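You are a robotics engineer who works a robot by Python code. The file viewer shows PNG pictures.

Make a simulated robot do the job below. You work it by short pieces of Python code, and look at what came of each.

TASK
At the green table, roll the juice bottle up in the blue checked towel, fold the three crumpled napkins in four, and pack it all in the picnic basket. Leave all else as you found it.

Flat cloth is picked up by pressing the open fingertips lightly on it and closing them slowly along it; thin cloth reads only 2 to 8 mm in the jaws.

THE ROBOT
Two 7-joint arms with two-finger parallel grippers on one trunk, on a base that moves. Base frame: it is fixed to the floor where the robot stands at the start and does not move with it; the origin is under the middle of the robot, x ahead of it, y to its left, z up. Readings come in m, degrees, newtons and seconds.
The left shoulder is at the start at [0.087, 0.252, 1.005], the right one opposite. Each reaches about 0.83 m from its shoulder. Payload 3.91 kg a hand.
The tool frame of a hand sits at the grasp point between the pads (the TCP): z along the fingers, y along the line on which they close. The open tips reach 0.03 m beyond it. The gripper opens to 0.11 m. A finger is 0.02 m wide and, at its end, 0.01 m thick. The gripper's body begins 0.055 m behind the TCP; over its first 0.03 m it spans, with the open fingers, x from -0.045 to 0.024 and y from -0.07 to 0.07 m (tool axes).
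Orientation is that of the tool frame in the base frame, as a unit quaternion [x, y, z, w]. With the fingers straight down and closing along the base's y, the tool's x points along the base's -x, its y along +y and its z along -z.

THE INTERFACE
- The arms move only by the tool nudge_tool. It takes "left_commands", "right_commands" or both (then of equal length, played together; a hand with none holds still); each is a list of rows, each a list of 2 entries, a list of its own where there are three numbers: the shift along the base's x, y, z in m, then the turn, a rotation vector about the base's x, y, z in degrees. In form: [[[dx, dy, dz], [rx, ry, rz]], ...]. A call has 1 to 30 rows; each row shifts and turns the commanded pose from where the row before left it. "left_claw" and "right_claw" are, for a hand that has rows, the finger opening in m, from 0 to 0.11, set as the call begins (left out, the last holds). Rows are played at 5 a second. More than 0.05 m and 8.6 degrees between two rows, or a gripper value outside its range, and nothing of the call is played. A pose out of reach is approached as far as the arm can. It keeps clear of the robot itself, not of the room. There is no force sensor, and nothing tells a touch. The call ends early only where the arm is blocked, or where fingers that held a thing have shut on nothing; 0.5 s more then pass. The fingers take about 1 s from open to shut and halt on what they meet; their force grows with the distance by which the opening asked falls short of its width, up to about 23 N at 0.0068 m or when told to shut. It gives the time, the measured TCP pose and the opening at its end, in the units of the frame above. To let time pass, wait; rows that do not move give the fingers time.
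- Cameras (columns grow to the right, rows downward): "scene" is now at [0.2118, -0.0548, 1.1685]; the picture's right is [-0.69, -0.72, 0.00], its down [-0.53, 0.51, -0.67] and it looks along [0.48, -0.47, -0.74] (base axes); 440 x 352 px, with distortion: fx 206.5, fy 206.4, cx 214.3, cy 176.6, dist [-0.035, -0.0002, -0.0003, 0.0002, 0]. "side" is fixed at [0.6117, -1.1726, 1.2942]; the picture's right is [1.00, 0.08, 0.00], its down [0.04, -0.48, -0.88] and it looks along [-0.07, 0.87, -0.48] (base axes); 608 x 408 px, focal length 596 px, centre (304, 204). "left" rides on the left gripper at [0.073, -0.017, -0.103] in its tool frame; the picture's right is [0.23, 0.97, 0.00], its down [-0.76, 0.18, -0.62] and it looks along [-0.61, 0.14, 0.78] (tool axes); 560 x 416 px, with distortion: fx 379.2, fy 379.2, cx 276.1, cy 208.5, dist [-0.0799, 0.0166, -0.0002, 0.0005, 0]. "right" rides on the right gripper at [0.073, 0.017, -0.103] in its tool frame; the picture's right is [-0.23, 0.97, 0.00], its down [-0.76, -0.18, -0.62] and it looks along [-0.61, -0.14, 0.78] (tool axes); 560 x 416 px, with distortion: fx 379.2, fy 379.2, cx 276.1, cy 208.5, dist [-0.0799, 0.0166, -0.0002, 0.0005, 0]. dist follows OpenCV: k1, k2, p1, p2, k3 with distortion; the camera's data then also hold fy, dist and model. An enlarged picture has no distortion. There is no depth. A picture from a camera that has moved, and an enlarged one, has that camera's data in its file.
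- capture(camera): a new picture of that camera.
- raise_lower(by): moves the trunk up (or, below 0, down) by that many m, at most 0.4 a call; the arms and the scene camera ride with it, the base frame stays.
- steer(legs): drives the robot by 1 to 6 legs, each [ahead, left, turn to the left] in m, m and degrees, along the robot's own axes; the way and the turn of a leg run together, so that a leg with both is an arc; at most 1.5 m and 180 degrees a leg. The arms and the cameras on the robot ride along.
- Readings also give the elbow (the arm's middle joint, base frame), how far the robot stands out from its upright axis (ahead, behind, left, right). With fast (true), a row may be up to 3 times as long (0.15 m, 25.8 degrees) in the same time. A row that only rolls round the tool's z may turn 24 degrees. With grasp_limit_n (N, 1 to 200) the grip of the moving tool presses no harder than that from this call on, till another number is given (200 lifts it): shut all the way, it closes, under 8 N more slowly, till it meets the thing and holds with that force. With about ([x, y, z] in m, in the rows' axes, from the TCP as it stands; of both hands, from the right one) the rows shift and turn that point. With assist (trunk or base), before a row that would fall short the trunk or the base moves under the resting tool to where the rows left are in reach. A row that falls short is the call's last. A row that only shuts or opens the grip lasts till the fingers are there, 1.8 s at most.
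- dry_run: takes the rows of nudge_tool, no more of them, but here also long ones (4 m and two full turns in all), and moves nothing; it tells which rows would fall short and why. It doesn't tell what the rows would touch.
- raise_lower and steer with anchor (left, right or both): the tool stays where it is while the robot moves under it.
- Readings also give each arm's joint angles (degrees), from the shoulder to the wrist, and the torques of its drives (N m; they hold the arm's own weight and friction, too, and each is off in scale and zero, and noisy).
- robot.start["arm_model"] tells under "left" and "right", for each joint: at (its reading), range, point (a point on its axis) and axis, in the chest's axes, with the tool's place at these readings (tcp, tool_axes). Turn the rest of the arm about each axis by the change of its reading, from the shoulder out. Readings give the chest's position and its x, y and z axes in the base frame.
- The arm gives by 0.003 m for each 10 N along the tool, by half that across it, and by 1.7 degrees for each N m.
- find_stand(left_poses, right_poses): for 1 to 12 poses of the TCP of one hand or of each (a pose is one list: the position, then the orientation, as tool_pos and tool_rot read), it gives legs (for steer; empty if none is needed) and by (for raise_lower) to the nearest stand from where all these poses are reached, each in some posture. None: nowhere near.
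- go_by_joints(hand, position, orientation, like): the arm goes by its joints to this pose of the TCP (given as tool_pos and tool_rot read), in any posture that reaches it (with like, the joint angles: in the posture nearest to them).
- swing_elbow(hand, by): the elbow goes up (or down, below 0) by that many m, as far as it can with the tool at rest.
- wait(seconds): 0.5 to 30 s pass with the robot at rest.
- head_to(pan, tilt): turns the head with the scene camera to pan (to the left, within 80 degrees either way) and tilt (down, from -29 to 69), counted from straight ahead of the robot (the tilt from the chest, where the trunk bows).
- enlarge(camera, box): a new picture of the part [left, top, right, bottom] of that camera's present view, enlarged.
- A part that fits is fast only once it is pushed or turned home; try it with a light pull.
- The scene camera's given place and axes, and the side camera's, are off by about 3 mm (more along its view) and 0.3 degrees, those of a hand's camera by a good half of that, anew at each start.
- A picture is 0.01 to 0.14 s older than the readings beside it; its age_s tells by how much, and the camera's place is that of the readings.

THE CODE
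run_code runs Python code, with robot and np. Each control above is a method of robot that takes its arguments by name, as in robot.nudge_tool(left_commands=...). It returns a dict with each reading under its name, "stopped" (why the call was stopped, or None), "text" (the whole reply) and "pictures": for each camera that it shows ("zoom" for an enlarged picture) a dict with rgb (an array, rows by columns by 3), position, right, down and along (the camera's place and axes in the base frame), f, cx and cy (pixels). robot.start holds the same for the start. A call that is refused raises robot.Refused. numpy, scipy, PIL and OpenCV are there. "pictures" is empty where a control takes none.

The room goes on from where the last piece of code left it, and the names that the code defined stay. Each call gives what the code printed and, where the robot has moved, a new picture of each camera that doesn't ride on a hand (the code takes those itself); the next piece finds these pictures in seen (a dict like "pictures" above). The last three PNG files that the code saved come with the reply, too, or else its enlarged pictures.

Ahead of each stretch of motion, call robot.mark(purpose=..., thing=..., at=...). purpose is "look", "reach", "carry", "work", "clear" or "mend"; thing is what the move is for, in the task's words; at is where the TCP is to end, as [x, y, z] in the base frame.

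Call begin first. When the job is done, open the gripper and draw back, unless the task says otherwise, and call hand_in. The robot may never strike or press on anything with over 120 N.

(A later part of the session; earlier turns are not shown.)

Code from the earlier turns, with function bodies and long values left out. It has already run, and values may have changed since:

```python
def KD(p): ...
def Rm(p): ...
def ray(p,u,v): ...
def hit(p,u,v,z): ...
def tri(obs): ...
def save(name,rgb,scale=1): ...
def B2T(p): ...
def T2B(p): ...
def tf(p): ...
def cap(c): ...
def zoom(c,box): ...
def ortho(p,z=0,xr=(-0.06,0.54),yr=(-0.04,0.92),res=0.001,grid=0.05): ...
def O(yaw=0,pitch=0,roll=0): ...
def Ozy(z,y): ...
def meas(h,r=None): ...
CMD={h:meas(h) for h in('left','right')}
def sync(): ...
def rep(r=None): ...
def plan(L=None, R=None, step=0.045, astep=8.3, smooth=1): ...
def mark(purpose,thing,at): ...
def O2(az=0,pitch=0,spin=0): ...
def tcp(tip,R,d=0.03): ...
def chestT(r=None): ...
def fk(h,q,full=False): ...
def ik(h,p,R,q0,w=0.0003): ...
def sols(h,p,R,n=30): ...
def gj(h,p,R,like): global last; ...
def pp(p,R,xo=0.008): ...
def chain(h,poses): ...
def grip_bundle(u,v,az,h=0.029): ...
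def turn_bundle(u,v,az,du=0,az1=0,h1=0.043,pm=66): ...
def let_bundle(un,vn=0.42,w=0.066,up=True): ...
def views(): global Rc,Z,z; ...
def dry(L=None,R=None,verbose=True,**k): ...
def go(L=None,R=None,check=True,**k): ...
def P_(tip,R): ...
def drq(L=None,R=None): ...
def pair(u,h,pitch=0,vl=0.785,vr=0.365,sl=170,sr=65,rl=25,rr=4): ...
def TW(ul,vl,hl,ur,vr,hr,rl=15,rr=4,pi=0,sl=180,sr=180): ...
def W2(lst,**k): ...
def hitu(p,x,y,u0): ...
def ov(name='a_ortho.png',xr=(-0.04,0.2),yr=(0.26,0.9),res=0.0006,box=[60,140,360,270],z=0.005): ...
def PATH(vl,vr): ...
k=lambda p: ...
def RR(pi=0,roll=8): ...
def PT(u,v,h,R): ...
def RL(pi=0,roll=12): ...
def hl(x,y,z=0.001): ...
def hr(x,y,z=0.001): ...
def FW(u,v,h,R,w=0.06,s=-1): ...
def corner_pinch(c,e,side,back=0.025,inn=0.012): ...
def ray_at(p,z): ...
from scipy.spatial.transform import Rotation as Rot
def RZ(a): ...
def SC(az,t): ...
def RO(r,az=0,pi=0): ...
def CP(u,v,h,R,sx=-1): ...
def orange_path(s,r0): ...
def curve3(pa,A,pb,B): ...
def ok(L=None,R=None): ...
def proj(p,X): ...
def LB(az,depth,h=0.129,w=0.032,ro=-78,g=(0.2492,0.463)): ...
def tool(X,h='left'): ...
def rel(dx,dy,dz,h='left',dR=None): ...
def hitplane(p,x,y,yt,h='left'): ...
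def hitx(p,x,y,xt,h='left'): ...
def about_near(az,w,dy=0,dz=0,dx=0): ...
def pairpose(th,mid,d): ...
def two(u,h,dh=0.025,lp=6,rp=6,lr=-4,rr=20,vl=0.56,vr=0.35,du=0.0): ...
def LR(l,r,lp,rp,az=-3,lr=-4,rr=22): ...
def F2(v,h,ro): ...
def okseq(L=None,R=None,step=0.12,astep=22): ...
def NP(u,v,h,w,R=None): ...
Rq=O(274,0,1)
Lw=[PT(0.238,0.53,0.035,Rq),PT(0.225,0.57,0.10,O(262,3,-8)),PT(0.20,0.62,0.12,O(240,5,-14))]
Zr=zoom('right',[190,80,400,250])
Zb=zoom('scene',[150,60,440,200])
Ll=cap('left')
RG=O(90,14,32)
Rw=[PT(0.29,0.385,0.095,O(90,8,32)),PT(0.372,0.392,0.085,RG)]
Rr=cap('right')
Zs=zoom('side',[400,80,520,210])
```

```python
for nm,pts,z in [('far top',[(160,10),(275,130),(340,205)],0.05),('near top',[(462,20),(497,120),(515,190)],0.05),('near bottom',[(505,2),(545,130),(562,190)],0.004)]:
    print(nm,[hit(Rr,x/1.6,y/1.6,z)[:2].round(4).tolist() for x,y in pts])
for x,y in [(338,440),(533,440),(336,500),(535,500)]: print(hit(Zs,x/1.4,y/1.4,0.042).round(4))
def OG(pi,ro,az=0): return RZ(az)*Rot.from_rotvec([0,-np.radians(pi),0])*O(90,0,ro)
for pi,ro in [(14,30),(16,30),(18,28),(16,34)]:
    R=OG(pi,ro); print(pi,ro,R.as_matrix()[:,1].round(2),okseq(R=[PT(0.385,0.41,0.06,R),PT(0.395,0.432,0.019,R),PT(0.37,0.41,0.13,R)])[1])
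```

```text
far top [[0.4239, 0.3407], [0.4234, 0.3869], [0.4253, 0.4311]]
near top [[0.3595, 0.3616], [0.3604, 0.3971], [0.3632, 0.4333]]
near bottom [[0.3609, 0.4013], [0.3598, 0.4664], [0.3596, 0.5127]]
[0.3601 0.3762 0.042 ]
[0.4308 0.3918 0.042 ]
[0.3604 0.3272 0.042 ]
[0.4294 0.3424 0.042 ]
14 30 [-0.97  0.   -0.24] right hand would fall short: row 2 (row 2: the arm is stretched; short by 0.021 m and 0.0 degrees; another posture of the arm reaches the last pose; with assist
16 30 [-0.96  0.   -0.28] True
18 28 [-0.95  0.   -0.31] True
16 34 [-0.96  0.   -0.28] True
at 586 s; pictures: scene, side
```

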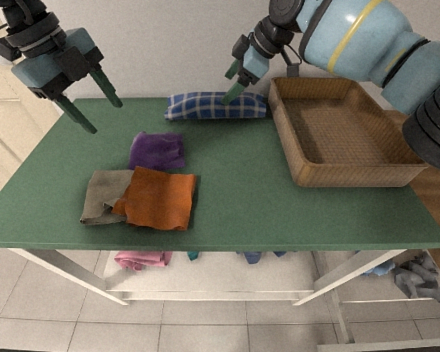

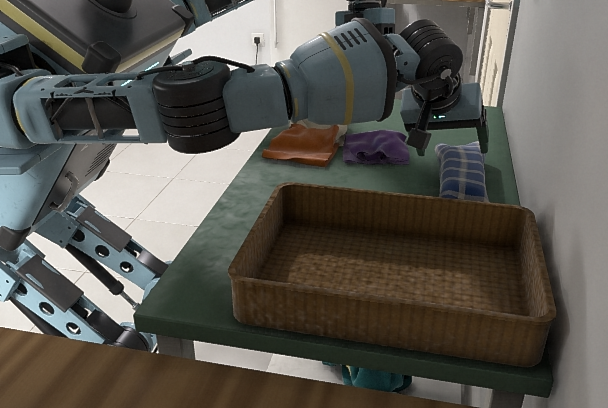

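```python
RG=OG(16.5,32)
go(R=[PT(0.383,0.408,0.062,RG),PT(0.394,0.43,0.0235,RG)],rc=0.082,step=0.02)
Zs=zoom('side',[400,100,520,210]); save('a_z0.png',np.clip(Zs['rgb'].astype(float)*1.3,0,255),1.2)
go(R=[None],rc=0.0,grasp_limit_n=17)
Rr=cap('right'); save('a_r.png',np.clip(Rr['rgb']*1.3,0,255),1.3)
Zs=zoom('side',[400,100,520,210]); save('a_z2.png',np.clip(Zs['rgb'].astype(float)*1.3,0,255),1.2)
```

```text
5 rows
t 587.6 stopped: None
left p [0.1957 0.6279 0.1489] err [-1.7  0.6 -0.1] aerr 0.3 w 0.0616 z [ 0.09 -0.25 -0.97] y [ 0.86 -0.47  0.2 ]
   q [150.8, 43.6, -100.7, 93.0, -65.9, 82.1, 108.8] tq [16.55, -0.9, 8.23, -1.13, -0.22, -0.43, 0.13] elb [-0.04  0.88  0.29]
right p [0.3871 0.4153 0.0475] err [ 0.3  1.2 -0.4] aerr 0.5 w 0.0823 z [ 0.23  0.53 -0.81] y [-0.96 -0.   -0.28]
   q [125.7, -2.9, -81.8, 20.7, 107.8, -67.5, -75.6] tq [22.18, 0.5, 3.66, 0.13, 0.33, 0.43, 0.07] elb [0.05 0.22 0.19]
1 rows
t 588.7 stopped: None
left p [0.1956 0.6278 0.1489] err [-1.8  0.6 -0.1] aerr 0.4 w 0.0616 z [ 0.09 -0.25 -0.97] y [ 0.86 -0.47  0.2 ]
   q [150.7, 43.6, -100.6, 93.0, -65.9, 82.1, 108.8] tq [17.4, -1.23, 8.06, -0.95, -0.15, -0.37, 0.08] elb [-0.04  0.88  0.29]
right p [0.3868 0.4149 0.0473] err [ 0.1  0.8 -0.6] aerr 0.2 w 0.0577 z [ 0.24  0.53 -0.81] y [-0.96 -0.   -0.28]
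   q [125.6, -2.1, -82.0, 22.6, 107.4, -67.0, -74.7] tq [22.8, 0.16, 4.11, -0.06, 0.35, 0.45, 0.03] elb [0.05 0.21 0.19]
at 589 s; pictures: scene, side, a_z0.png, a_r.png, a_z2.png
```

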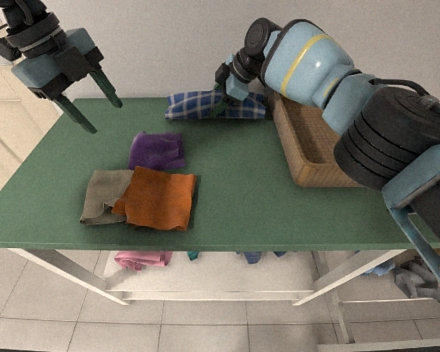

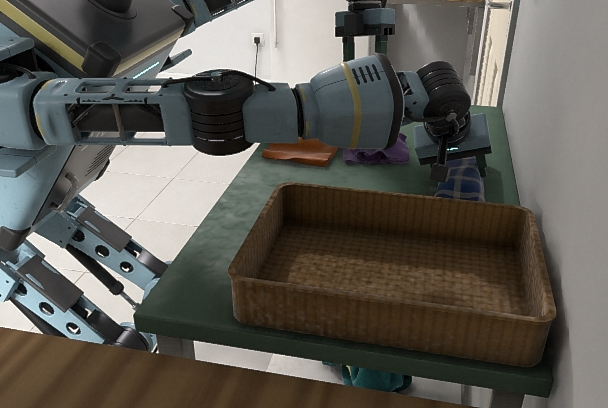

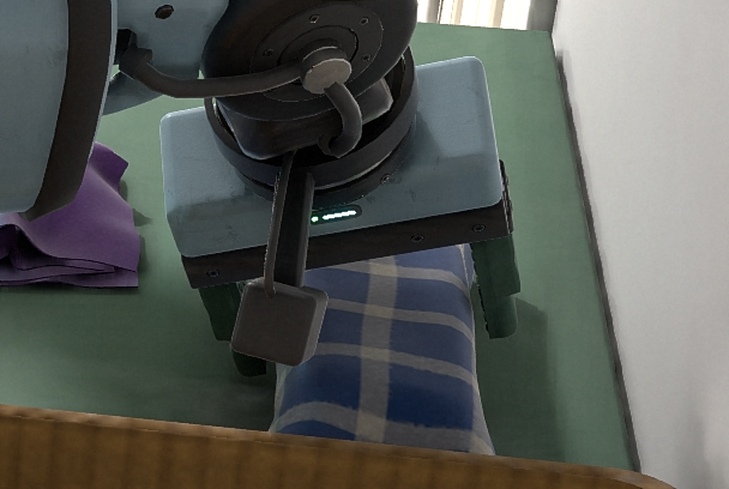

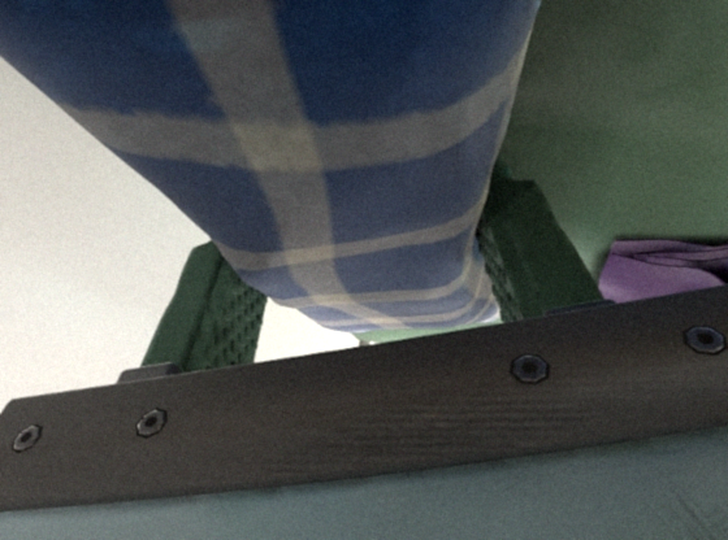

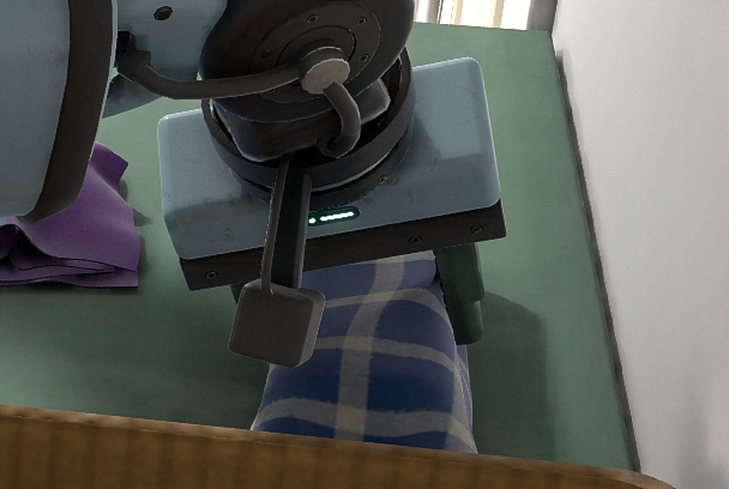

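```python
import inspect
rep()
ps=cap('side'); pc=cap('scene'); pr=cap('right')
save('a.png',ps['rgb'],2); save('b.png',pc['rgb'],2); save('c.png',pr['rgb'],1.5)
```

```text
t 588.7 stopped: None
left p [0.1956 0.6278 0.1489] err [-1.8  0.6 -0.1] aerr 0.4 w 0.0616 z [ 0.09 -0.25 -0.97] y [ 0.86 -0.47  0.2 ]
   q [150.7, 43.6, -100.6, 93.0, -65.9, 82.1, 108.8] tq [17.4, -1.23, 8.06, -0.95, -0.15, -0.37, 0.08] elb [-0.04  0.88  0.29]
right p [0.3868 0.4149 0.0473] err [ 0.1  0.8 -0.6] aerr 0.2 w 0.0577 z [ 0.24  0.53 -0.81] y [-0.96 -0.   -0.28]
   q [125.6, -2.1, -82.0, 22.6, 107.4, -67.0, -74.7] tq [22.8, 0.16, 4.11, -0.06, 0.35, 0.45, 0.03] elb [0.05 0.21 0.19]
at 589 s; pictures: a.png, b.png, c.png
```

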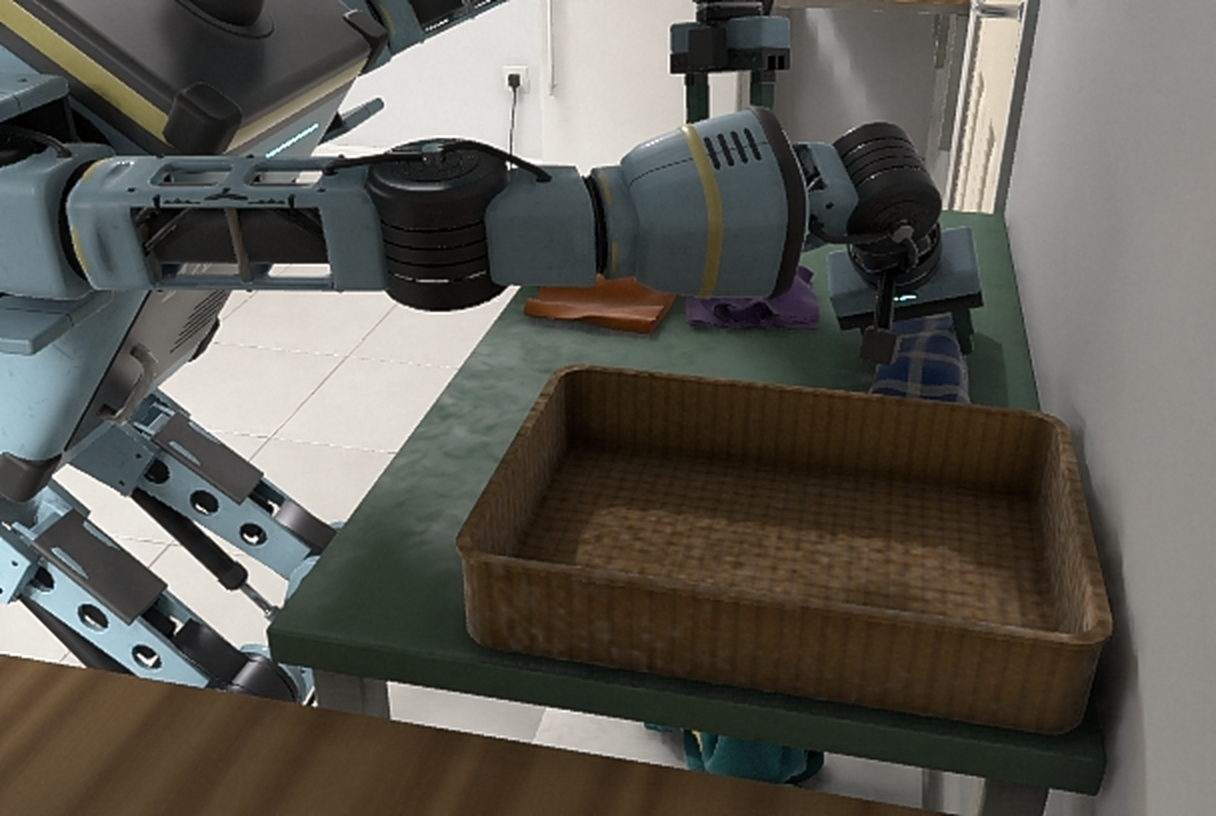

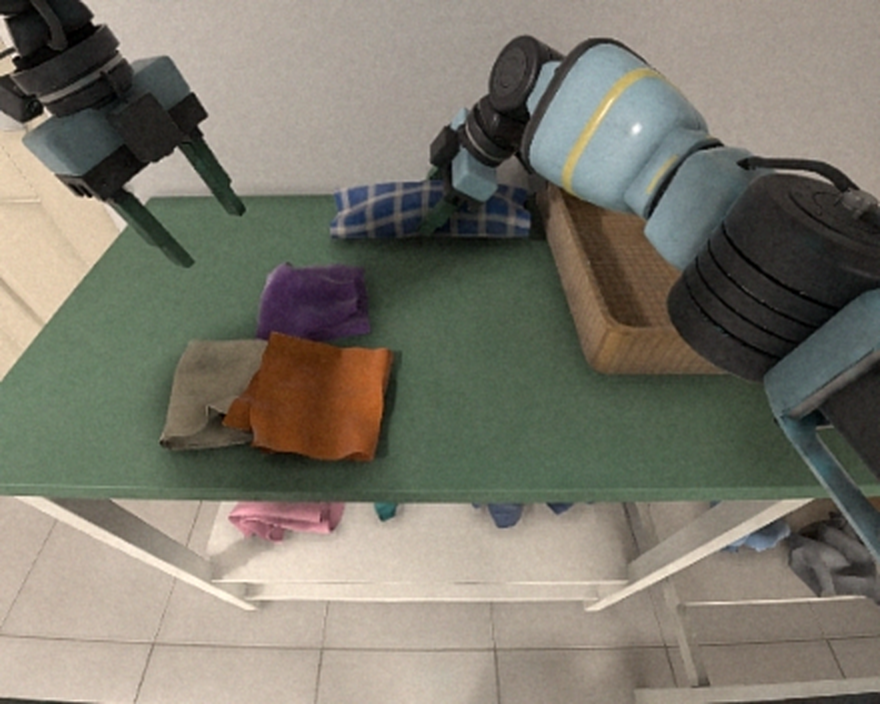

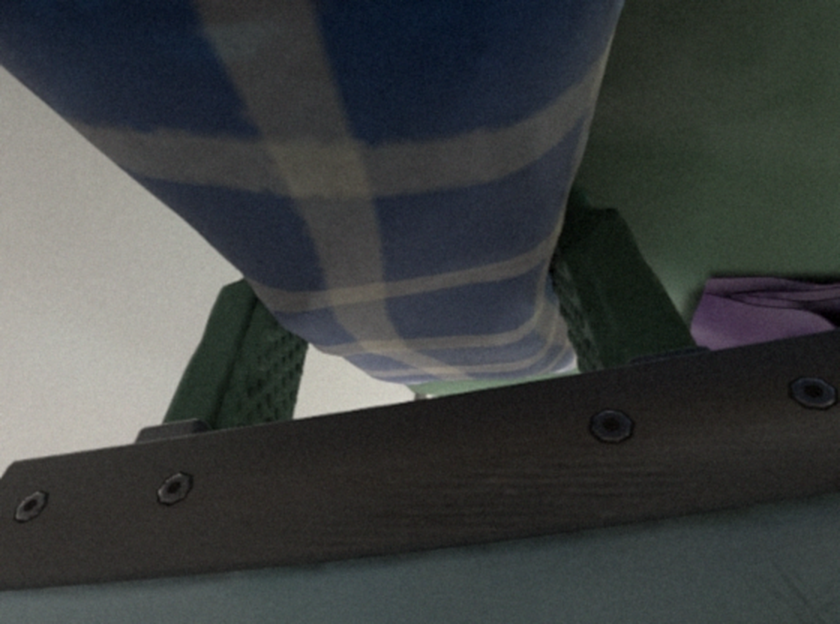

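```python
print(CMD['right'][0], tool(np.array([0,0,0.03]),'right') if False else '')
RF=RZ(-90)*RG
print(RF.as_matrix())
for u in (0.29,0.30,0.31):
  for v in (0.07,0.08):
    W=[PT(0.385,0.425,0.06,RG),PT(0.36,0.41,0.13,RG),PT(0.31,0.28,0.16,RZ(-45)*RG),PT(u,v,0.14,RF),PT(u,v,0.035,RF)]
    print(u,v,okseq(R=W))
```

```text
[0.3868 0.4141 0.0479] 
[[-0.848   0.      0.5299]
 [-0.1505  0.9588 -0.2409]
 [-0.5081 -0.284  -0.8131]]
0.29 0.07 (9, True)
0.29 0.08 (9, True)
0.3 0.07 (9, True)
0.3 0.08 (9, True)
0.31 0.07 (9, True)
0.31 0.08 (9, True)
at 589 s; pictures: scene, side
```

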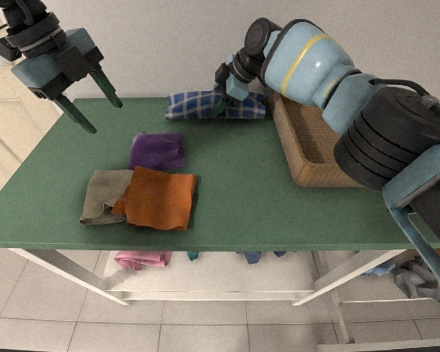

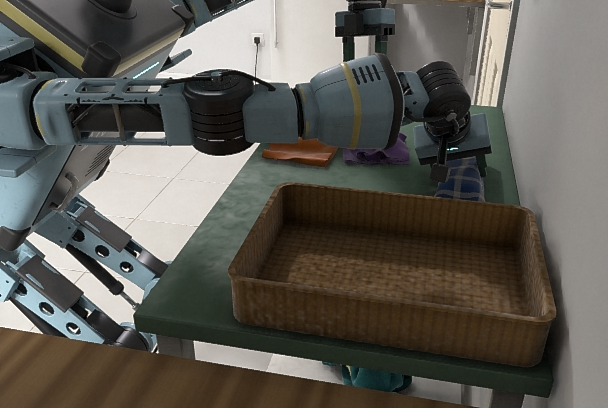

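```python
mark('carry','juice bottle rolled in the towel',PT(0.30,0.07,0.028,RF)[0])
go(R=[PT(0.387,0.428,0.062,RG)],step=0.02)
Z=zoom('scene',[140,50,300,150]); save('a.png',Z['rgb'],1.5)
Z2=zoom('side',[380,100,540,230]); save('b.png',Z2['rgb'],1.5)
pr=cap('right'); save('c.png',pr['rgb'],1.2)
```

```text
2 rows
t 589.7 stopped: None
left p [0.1959 0.6277 0.1487] err [-1.5  0.5 -0.3] aerr 0.4 w 0.0616 z [ 0.09 -0.25 -0.97] y [ 0.86 -0.47  0.2 ]
   q [150.7, 43.6, -100.6, 93.0, -65.9, 82.1, 108.8] tq [17.38, -1.53, 8.72, -0.72, -0.13, -0.34, 0.11] elb [-0.04  0.88  0.29]
right p [0.3812 0.4127 0.0863] err [ 1.4  0.6 -0.1] aerr 0.4 w 0.0545 z [ 0.23  0.53 -0.82] y [-0.96 -0.   -0.28]
   q [128.7, 0.5, -81.0, 27.9, 106.3, -69.5, -70.2] tq [25.29, -0.42, 5.78, 0.01, 0.67, 0.84, 0.0] elb [0.05 0.2  0.21]
at 590 s; pictures: scene, side, a.png, b.png, c.png
```

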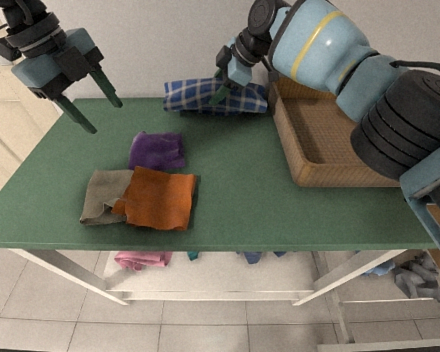

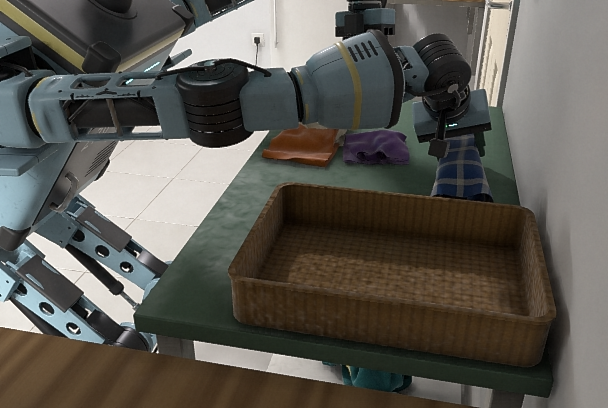

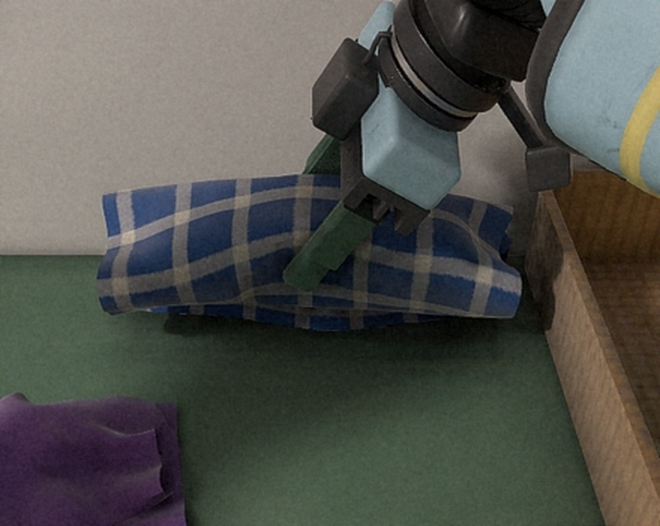

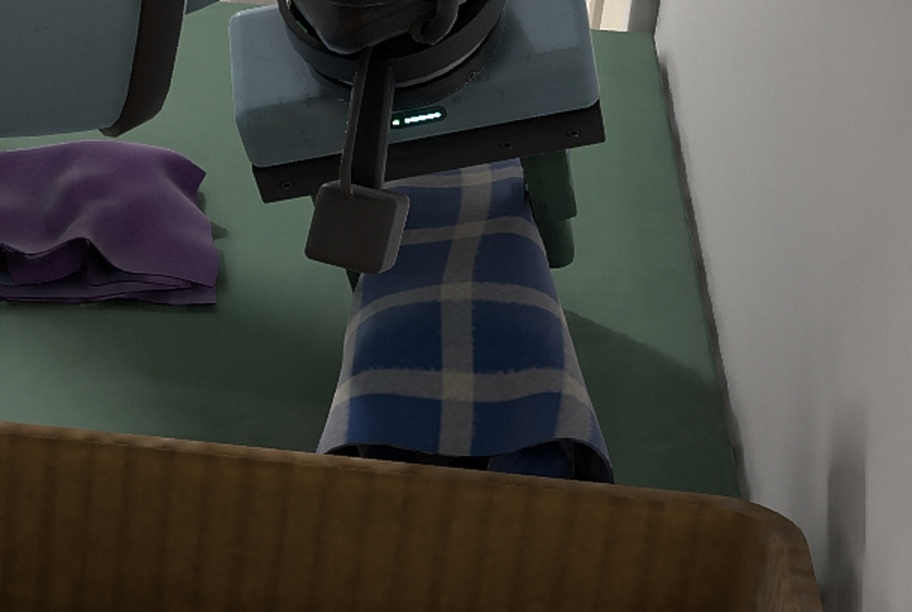

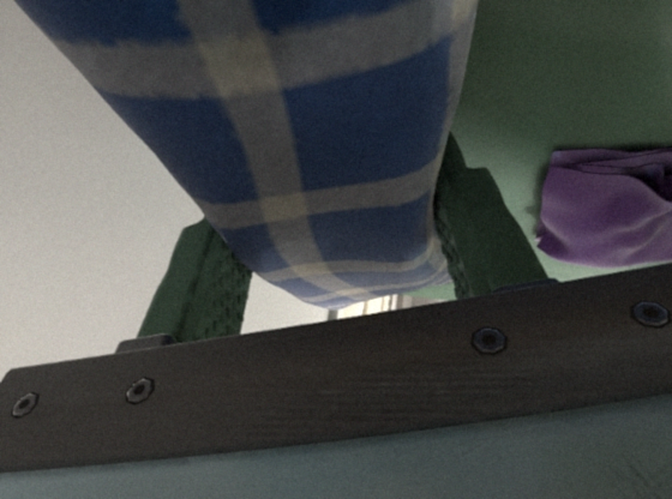

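```python
def hitu(p,x,y,u):
    r=ray(p,x,y); o=np.array(p['position']); return o+r*(u-o[0])/r[0]
for nm,(x,y) in dict(Ltop=(103,195),Lbot=(100,310),Rtop=(512,207),Rbot=(518,312),midtop=(280,176),midbot=(300,330),tipn=(298,285)).items():
    print(nm,[np.round(hitu(Z,x/1.5,y/1.5,u),3) for u in (0.355,0.385,0.415)])
for nm,(x,y) in dict(a=(325,452),b=(465,455),c=(590,443),d=(612,478)).items():
    r=ray(Z2,x/1.5,y/1.5); o=np.array(Z2['position'])
    print(nm,[np.round(o+r*(v-o[1])/r[1],3) for v in (0.28,0.29,0.30)])
pl=cap('left'); save('c.png',pl['rgb'],1.5)
Z=zoom('scene',[200,70,290,130]); save('a.png',Z['rgb'],2)
Z3=zoom('scene',[150,70,240,130]); save('b.png',Z3['rgb'],2)
```

```text
Ltop [array([0.355, 0.545, 0.11 ]), array([0.385, 0.552, 0.096]), array([0.415, 0.56 , 0.082])]
Lbot [array([0.355, 0.561, 0.034]), array([0.385, 0.57 , 0.015]), array([ 0.415,  0.578, -0.004])]
Rtop [array([0.355, 0.302, 0.103]), array([0.385, 0.294, 0.089]), array([0.415, 0.287, 0.074])]
Rbot [array([0.355, 0.284, 0.032]), array([0.385, 0.276, 0.013]), array([ 0.415,  0.267, -0.006])]
midtop [array([0.355, 0.44 , 0.122]), array([0.385, 0.441, 0.108]), array([0.415, 0.442, 0.094])]
midbot [array([0.355, 0.429, 0.019]), array([ 0.385,  0.429, -0.001]), array([ 0.415,  0.429, -0.021])]
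tipn [array([0.355, 0.43 , 0.052]), array([0.385, 0.43 , 0.034]), array([0.415, 0.431, 0.016])]
a [array([0.348, 0.28 , 0.061]), array([0.349, 0.29 , 0.056]), array([0.349, 0.3  , 0.051])]
b [array([0.391, 0.28 , 0.065]), array([0.392, 0.29 , 0.06 ]), array([0.392, 0.3  , 0.055])]
c [array([0.427, 0.28 , 0.073]), array([0.428, 0.29 , 0.068]), array([0.43 , 0.3  , 0.063])]
d [array([0.435, 0.28 , 0.062]), array([0.437, 0.29 , 0.057]), array([0.438, 0.3  , 0.052])]
at 590 s; pictures: c.png, a.png, b.png
```

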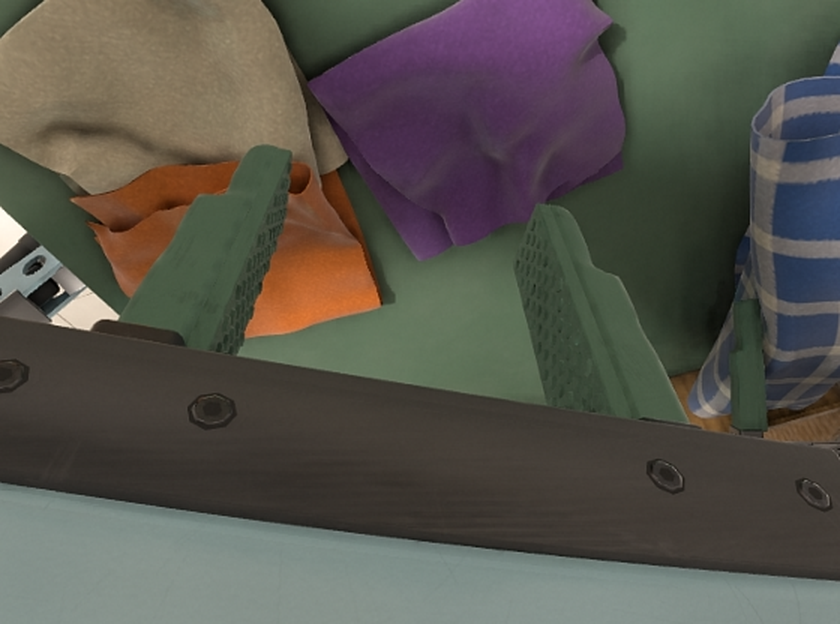

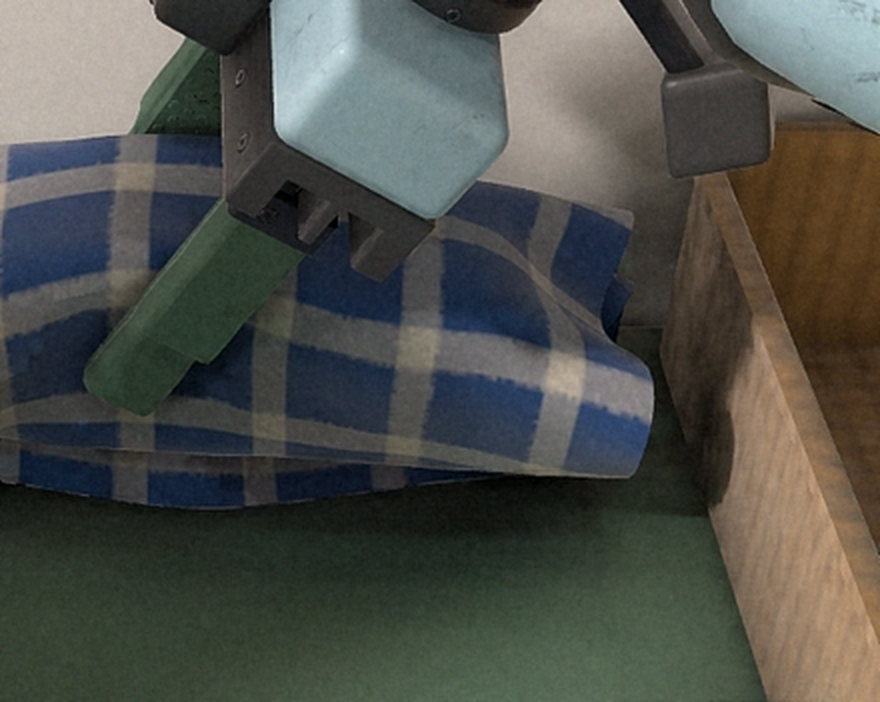

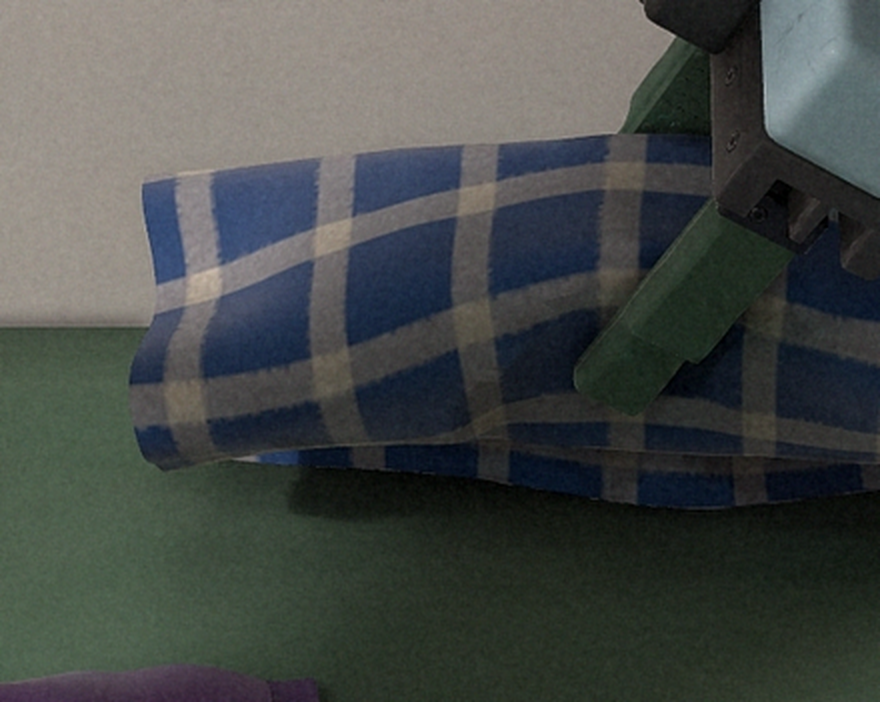

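```python
go(R=[PT(0.372,0.425,0.11,RG),PT(0.35,0.41,0.165,RZ(-8)*RG)],step=0.022)
Z=zoom('scene',[140,20,320,160]); save('a.png',Z['rgb'],1.5)
Z2=zoom('side',[340,40,540,230]); save('b.png',Z2['rgb'],1.5)
pl=cap('left'); save('c.png',pl['rgb'],1.2)
```

```text
6 rows
t 591.8 stopped: None
left p [0.1958 0.6278 0.1487] err [-1.6  0.5 -0.3] aerr 0.4 w 0.0616 z [ 0.09 -0.25 -0.97] y [ 0.86 -0.47  0.2 ]
   q [150.8, 43.6, -100.6, 93.0, -65.8, 82.1, 108.8] tq [16.84, -1.47, 8.16, -1.19, -0.1, -0.33, 0.17] elb [-0.04  0.88  0.29]
right p [0.3412 0.3964 0.1892] err [ 0.5  1.1 -0.2] aerr 0.1 w 0.0545 z [ 0.31  0.49 -0.81] y [-0.95  0.14 -0.28]
   q [139.1, 12.7, -84.9, 53.0, 105.6, -70.1, -45.5] tq [23.15, 0.36, 8.56, -1.68, 0.33, 0.9, 0.01] elb [0.04 0.13 0.26]
at 592 s; pictures: scene, side, a.png, b.png, c.png
```

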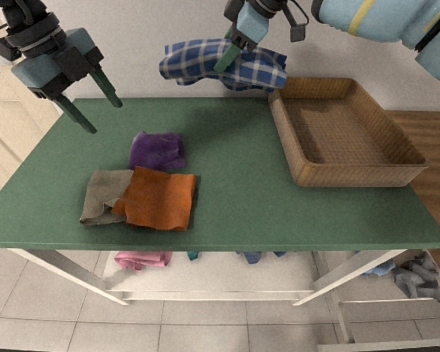

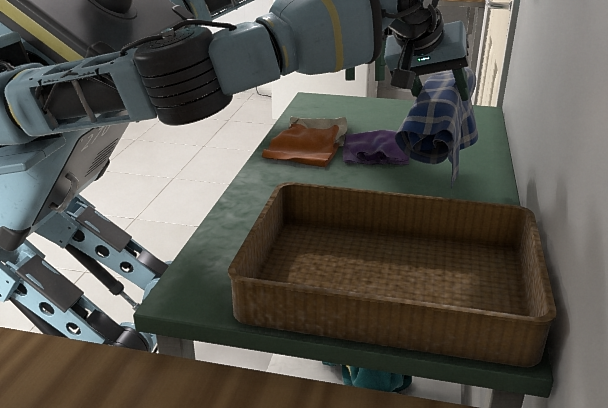

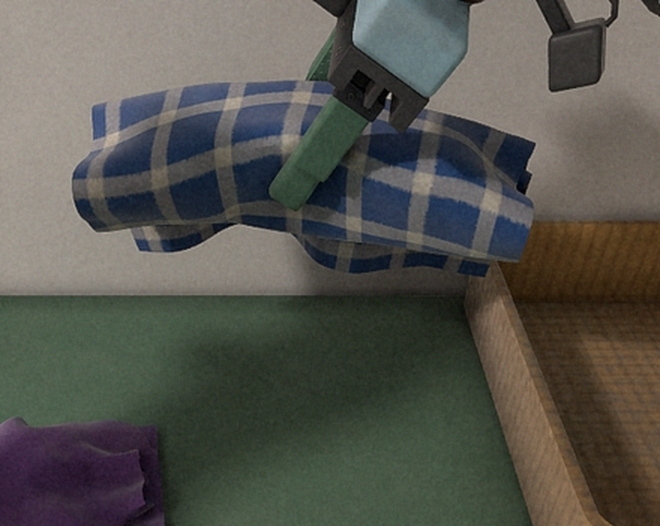

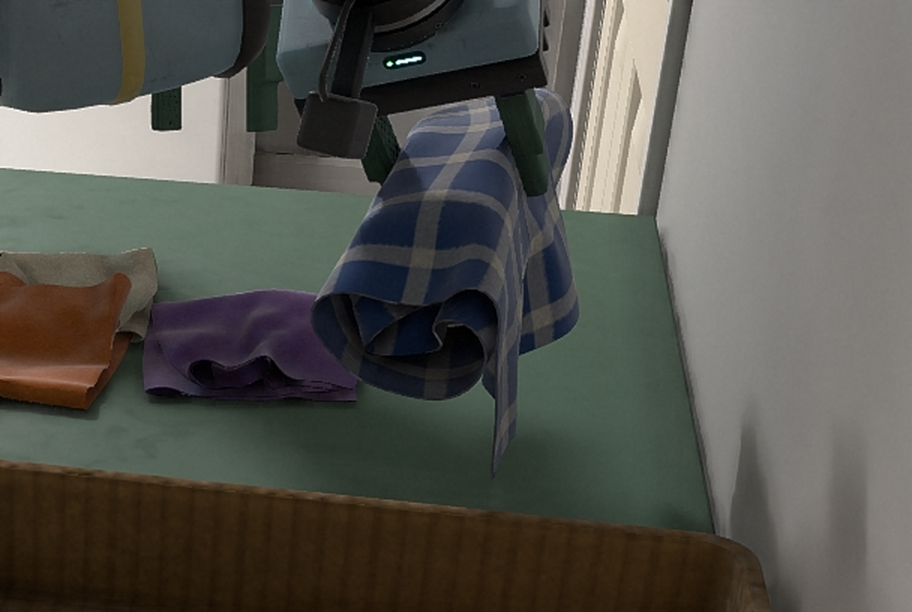

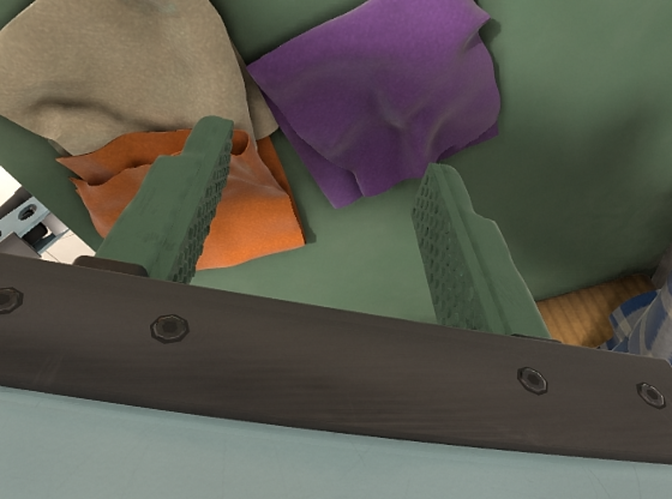

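```python
print('tail corner',tri([(Z,487/1.5,275/1.5),(Z2,493/1.5,477/1.5)]))
print('roll end near',tri([(Z,530/1.5,245/1.5),(Z2,315/1.5,320/1.5)]))
print('roll end top',tri([(Z,533/1.5,143/1.5),(Z2,492/1.5,292/1.5)]))
RLv=RZ(-90)*OG(0,32)
print(RLv.as_matrix())
W=[PT(0.325,0.33,0.19,RZ(-38)*RG),PT(0.305,0.22,0.19,RZ(-72)*RG),PT(0.305,0.135,0.17,RF),PT(0.305,0.13,0.125,RF)]
print(okseq(R=W))
W2=W+[PT(0.305,0.115,0.09,RF),PT(0.305,0.075,0.03,RLv)]
print(okseq(R=W2))
pc=cap('scene'); Zb=zoom('scene',[255,60,440,200]); save('a.png',Zb['rgb'],1.6)
for nm,(x,y) in dict(a=(0.465,0.245),b=(0.465,0.02),c=(0.13,0.245),d=(0.13,0.02)).items(): print(nm,proj(Zb,[x,y,0.006])*1.6)
```

```text
tail corner (array([0.3731, 0.2703, 0.0803]), array([0.0017, 0.0017]))
roll end near (array([0.2877, 0.2762, 0.1446]), array([0.0033, 0.0033]))
roll end top (array([0.3625, 0.264 , 0.1704]), array([0.0016, 0.0016]))
[[-0.848  -0.      0.5299]
 [ 0.      1.      0.    ]
 [-0.5299  0.     -0.848 ]]
(6, True)
(8, True)
a [ 59.4179 179.8416]
b [314.4838 180.1414]
c [160.1053 478.2939]
d [543.0387 478.9668]
at 592 s; pictures: scene, side, a.png
```

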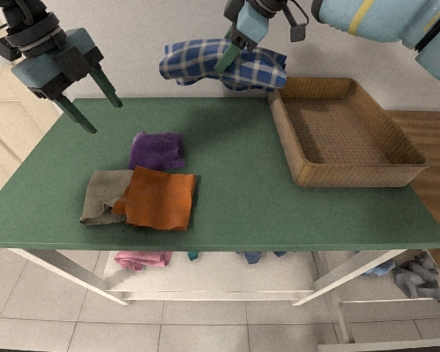

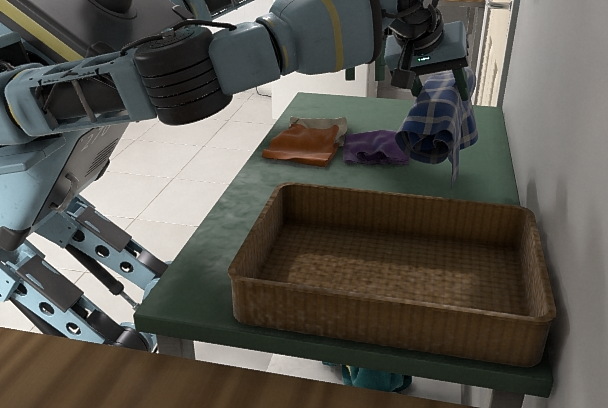

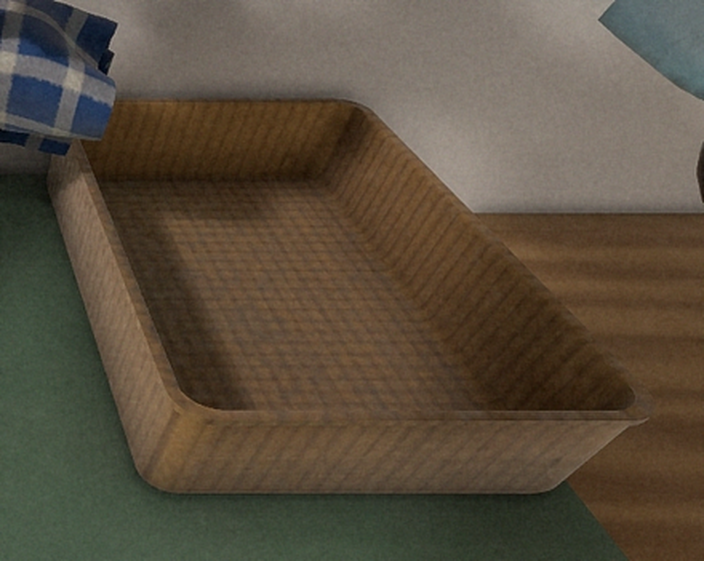

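```python
W=[PT(0.325,0.33,0.19,RZ(-38)*RG),PT(0.305,0.22,0.19,RZ(-72)*RG),PT(0.305,0.14,0.17,RF),PT(0.305,0.135,0.125,RF)]
go(R=W,step=0.03,astep=7)
Z=zoom('scene',[255,60,440,200]); save('a.png',Z['rgb'],1.5)
Z2=zoom('side',[220,120,570,370]); save('b.png',Z2['rgb'],1.5)
pr=cap('right'); save('c.png',pr['rgb'],1.2)
```

```text
15 rows
t 595.8 stopped: None
left p [0.1958 0.6277 0.1484] err [-1.6  0.4 -0.6] aerr 0.4 w 0.0616 z [ 0.09 -0.25 -0.97] y [ 0.86 -0.47  0.2 ]
   q [150.8, 43.6, -100.6, 93.0, -65.8, 82.1, 108.8] tq [16.95, -2.04, 7.4, -1.4, -0.16, -0.4, 0.05] elb [-0.04  0.88  0.29]
right p [0.2905 0.1436 0.1488] err [ 1.4  1.4 -0.6] aerr 0.2 w 0.0545 z [ 0.53 -0.24 -0.81] y [ 0.    0.96 -0.28]
   q [150.2, 41.1, -104.9, 92.6, 73.9, -81.4, 47.1] tq [19.23, -2.86, 9.82, -3.51, -0.88, 0.14, 0.0] elb [-0.03 -0.02  0.29]
at 597 s; pictures: scene, side, a.png, b.png, c.png
```

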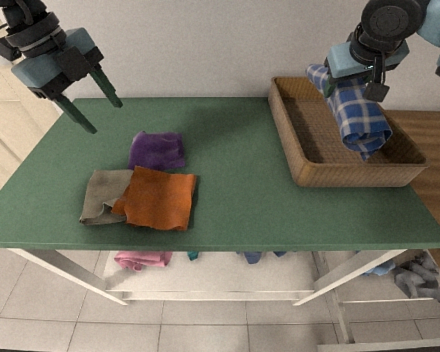

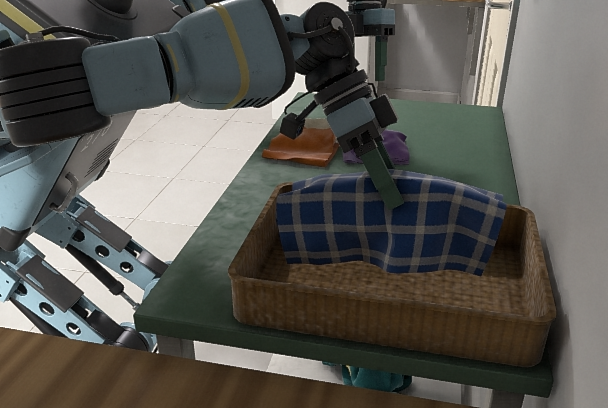

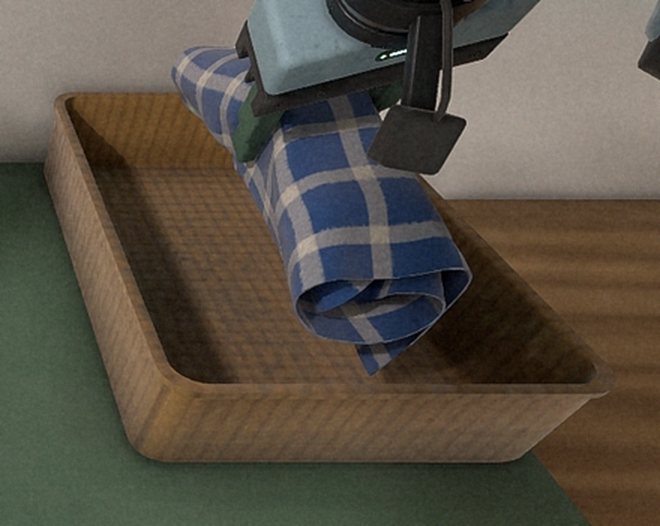

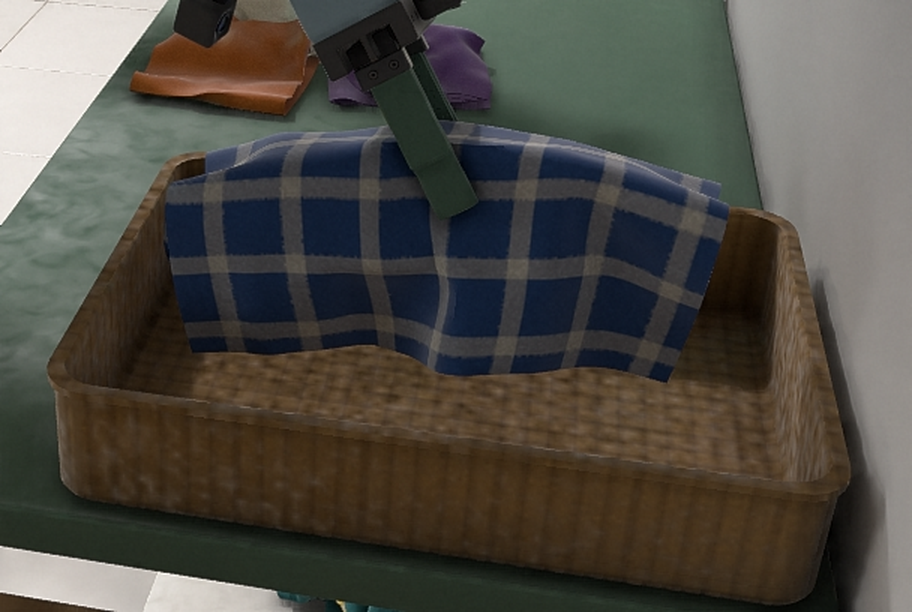

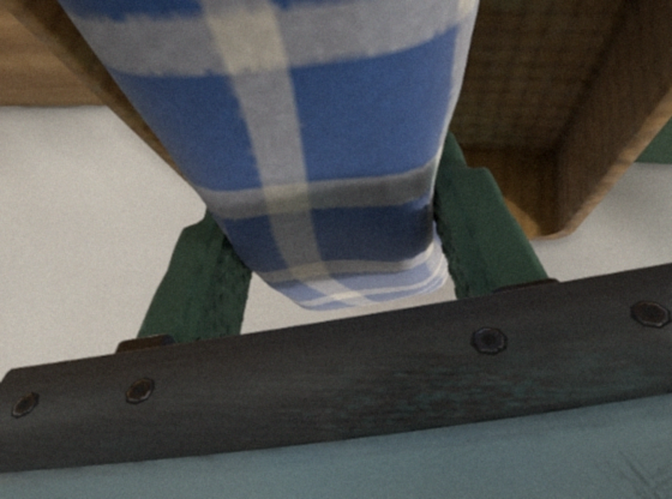

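```python
def hitv(p,x,y,v):
    r=ray(p,x,y); o=np.array(p['position']); return o+r*(v-o[1])/r[1]
print('tail near corner',tri([(Z,372/1.5,375/1.5),(Z2,190/1.5,351/1.5)]))
print('near end right top',tri([(Z,468/1.5,272/1.5),(Z2,168/1.5,188/1.5)]))
for nm,(x,y) in dict(farcorner=(668,381),fartop=(727,205),midbottom=(440,374),b2=(380,346),fartopL=(720,183)).items():
    print(nm,[np.round(hitv(Z2,x/1.5,y/1.5,v),3) for v in (0.09,0.11,0.13,0.16)])
print('far end',[np.round(hitu(Z,185/1.5,50/1.5,u),3) for u in (0.43,0.44,0.45)])
# basket floor height & inner walls
for nm,(x,y) in dict(flFR=(765,392),flFL=(755,315),flNL=(165,300)).items():
    print(nm,[np.round(hit(Z2,x/1.5,y/1.5,z),3) for z in (0.004,0.008)])
```

```text
tail near corner (array([0.1689, 0.103 , 0.0323]), array([0.0005, 0.0005]))
near end right top (array([0.1553, 0.1124, 0.1238]), array([0.0016, 0.0016]))
farcorner [array([0.412, 0.09 , 0.06 ]), array([0.415, 0.11 , 0.046]), array([0.417, 0.13 , 0.032]), array([0.421, 0.16 , 0.012])]
fartop [array([0.424, 0.09 , 0.158]), array([0.427, 0.11 , 0.148]), array([0.43 , 0.13 , 0.138]), array([0.435, 0.16 , 0.122])]
midbottom [array([0.303, 0.09 , 0.047]), array([0.302, 0.11 , 0.033]), array([0.301, 0.13 , 0.019]), array([ 0.299,  0.16 , -0.002])]
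b2 [array([0.272, 0.09 , 0.059]), array([0.27 , 0.11 , 0.046]), array([0.268, 0.13 , 0.032]), array([0.265, 0.16 , 0.012])]
fartopL [array([0.42 , 0.09 , 0.169]), array([0.422, 0.11 , 0.159]), array([0.425, 0.13 , 0.149]), array([0.43 , 0.16 , 0.134])]
far end [array([0.43 , 0.176, 0.124]), array([0.44 , 0.172, 0.12 ]), array([0.45 , 0.167, 0.116])]
flFR [array([0.474, 0.173, 0.004]), array([0.473, 0.167, 0.008])]
flFL [array([0.476, 0.252, 0.004]), array([0.475, 0.245, 0.008])]
flNL [array([0.131, 0.193, 0.004]), array([0.133, 0.187, 0.008])]
at 597 s; pictures: none, as the robot has not moved
```

```python
for nm,(x,y,z) in dict(f1=(332,187,0.005),f2=(510,408,0.005),r1=(370,120,0.07),r2=(628,385,0.07),ro1=(380,120,0.07),ro2=(645,395,0.07),rl1=(205,408,0.07),rl2=(100,175,0.07),rl3=(186,385,0.07)).items():
    print(nm,np.round(hit(Zb,x/1.6,y/1.6,z),3))
for nm,(x,y,z) in dict(r1=(90,385,0.07),r2=(800,482,0.07),l1=(200,160,0.07),l2=(760,218,0.07)).items():
    print(nm,np.round(hit(Z2,x/1.5,y/1.5,z),3))
print(tri([(Zb,640/1.6,415/1.6),(Z2,52/1.5,378/1.5)]))
```

```text
f1 [0.455 0.008 0.005]
f2 [0.188 0.005 0.005]
r1 [0.442 0.016 0.07 ]
r2 [0.143 0.013 0.07 ]
ro1 [0.442 0.008 0.07 ]
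ro2 [0.136 0.009 0.07 ]
rl1 [0.126 0.243 0.07 ]
rl2 [0.358 0.248 0.07 ]
rl3 [0.143 0.248 0.07 ]
r1 [0.144 0.012 0.07 ]
r2 [0.462 0.01  0.07 ]
l1 [0.139 0.252 0.07 ]
l2 [0.468 0.249 0.07 ]
(array([0.1235, 0.0177, 0.0674]), array([0.0004, 0.0004]))
at 597 s; pictures: none, as the robot has not moved
```

```python
def RR(t): return RZ(-90)*OG(t,32)
mark('carry','juice bottle rolled in the towel',PT(0.309,0.076,0.033,RLv)[0])
W=[PT(0.309,0.14,0.098,RR(16.5)),PT(0.309,0.112,0.09,RR(14)),PT(0.309,0.09,0.075,RR(9)),PT(0.309,0.078,0.057,RR(3)),PT(0.309,0.076,0.04,RR(0))]
go(R=W,step=0.015)
Z=zoom('scene',[255,60,440,200]); save('a.png',Z['rgb'],1.5)
Z2=zoom('side',[220,120,570,370]); save('b.png',Z2['rgb'],1.5)
pr=cap('right'); save('c.png',pr['rgb'],1.2)
```

```text
11 rows
t 599.3 stopped: None
left p [0.1957 0.6276 0.1483] err [-1.7  0.3 -0.7] aerr 0.4 w 0.0616 z [ 0.09 -0.25 -0.97] y [ 0.86 -0.47  0.2 ]
   q [150.8, 43.6, -100.6, 93.0, -65.9, 82.1, 108.8] tq [16.7, -2.23, 7.54, -1.69, -0.13, -0.43, 0.11] elb [-0.04  0.88  0.29]
right p [0.2941 0.0768 0.0667] err [1.  0.8 1.3] aerr 0.3 w 0.0543 z [ 0.53  0.   -0.85] y [0. 1. 0.]
   q [139.9, 54.9, -102.7, 92.5, 77.6, -63.6, 42.0] tq [16.65, -1.95, 9.3, -1.49, -0.19, 0.37, 0.05] elb [-0.07 -0.08  0.23]
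at 599 s; pictures: scene, side, a.png, b.png, c.png
```

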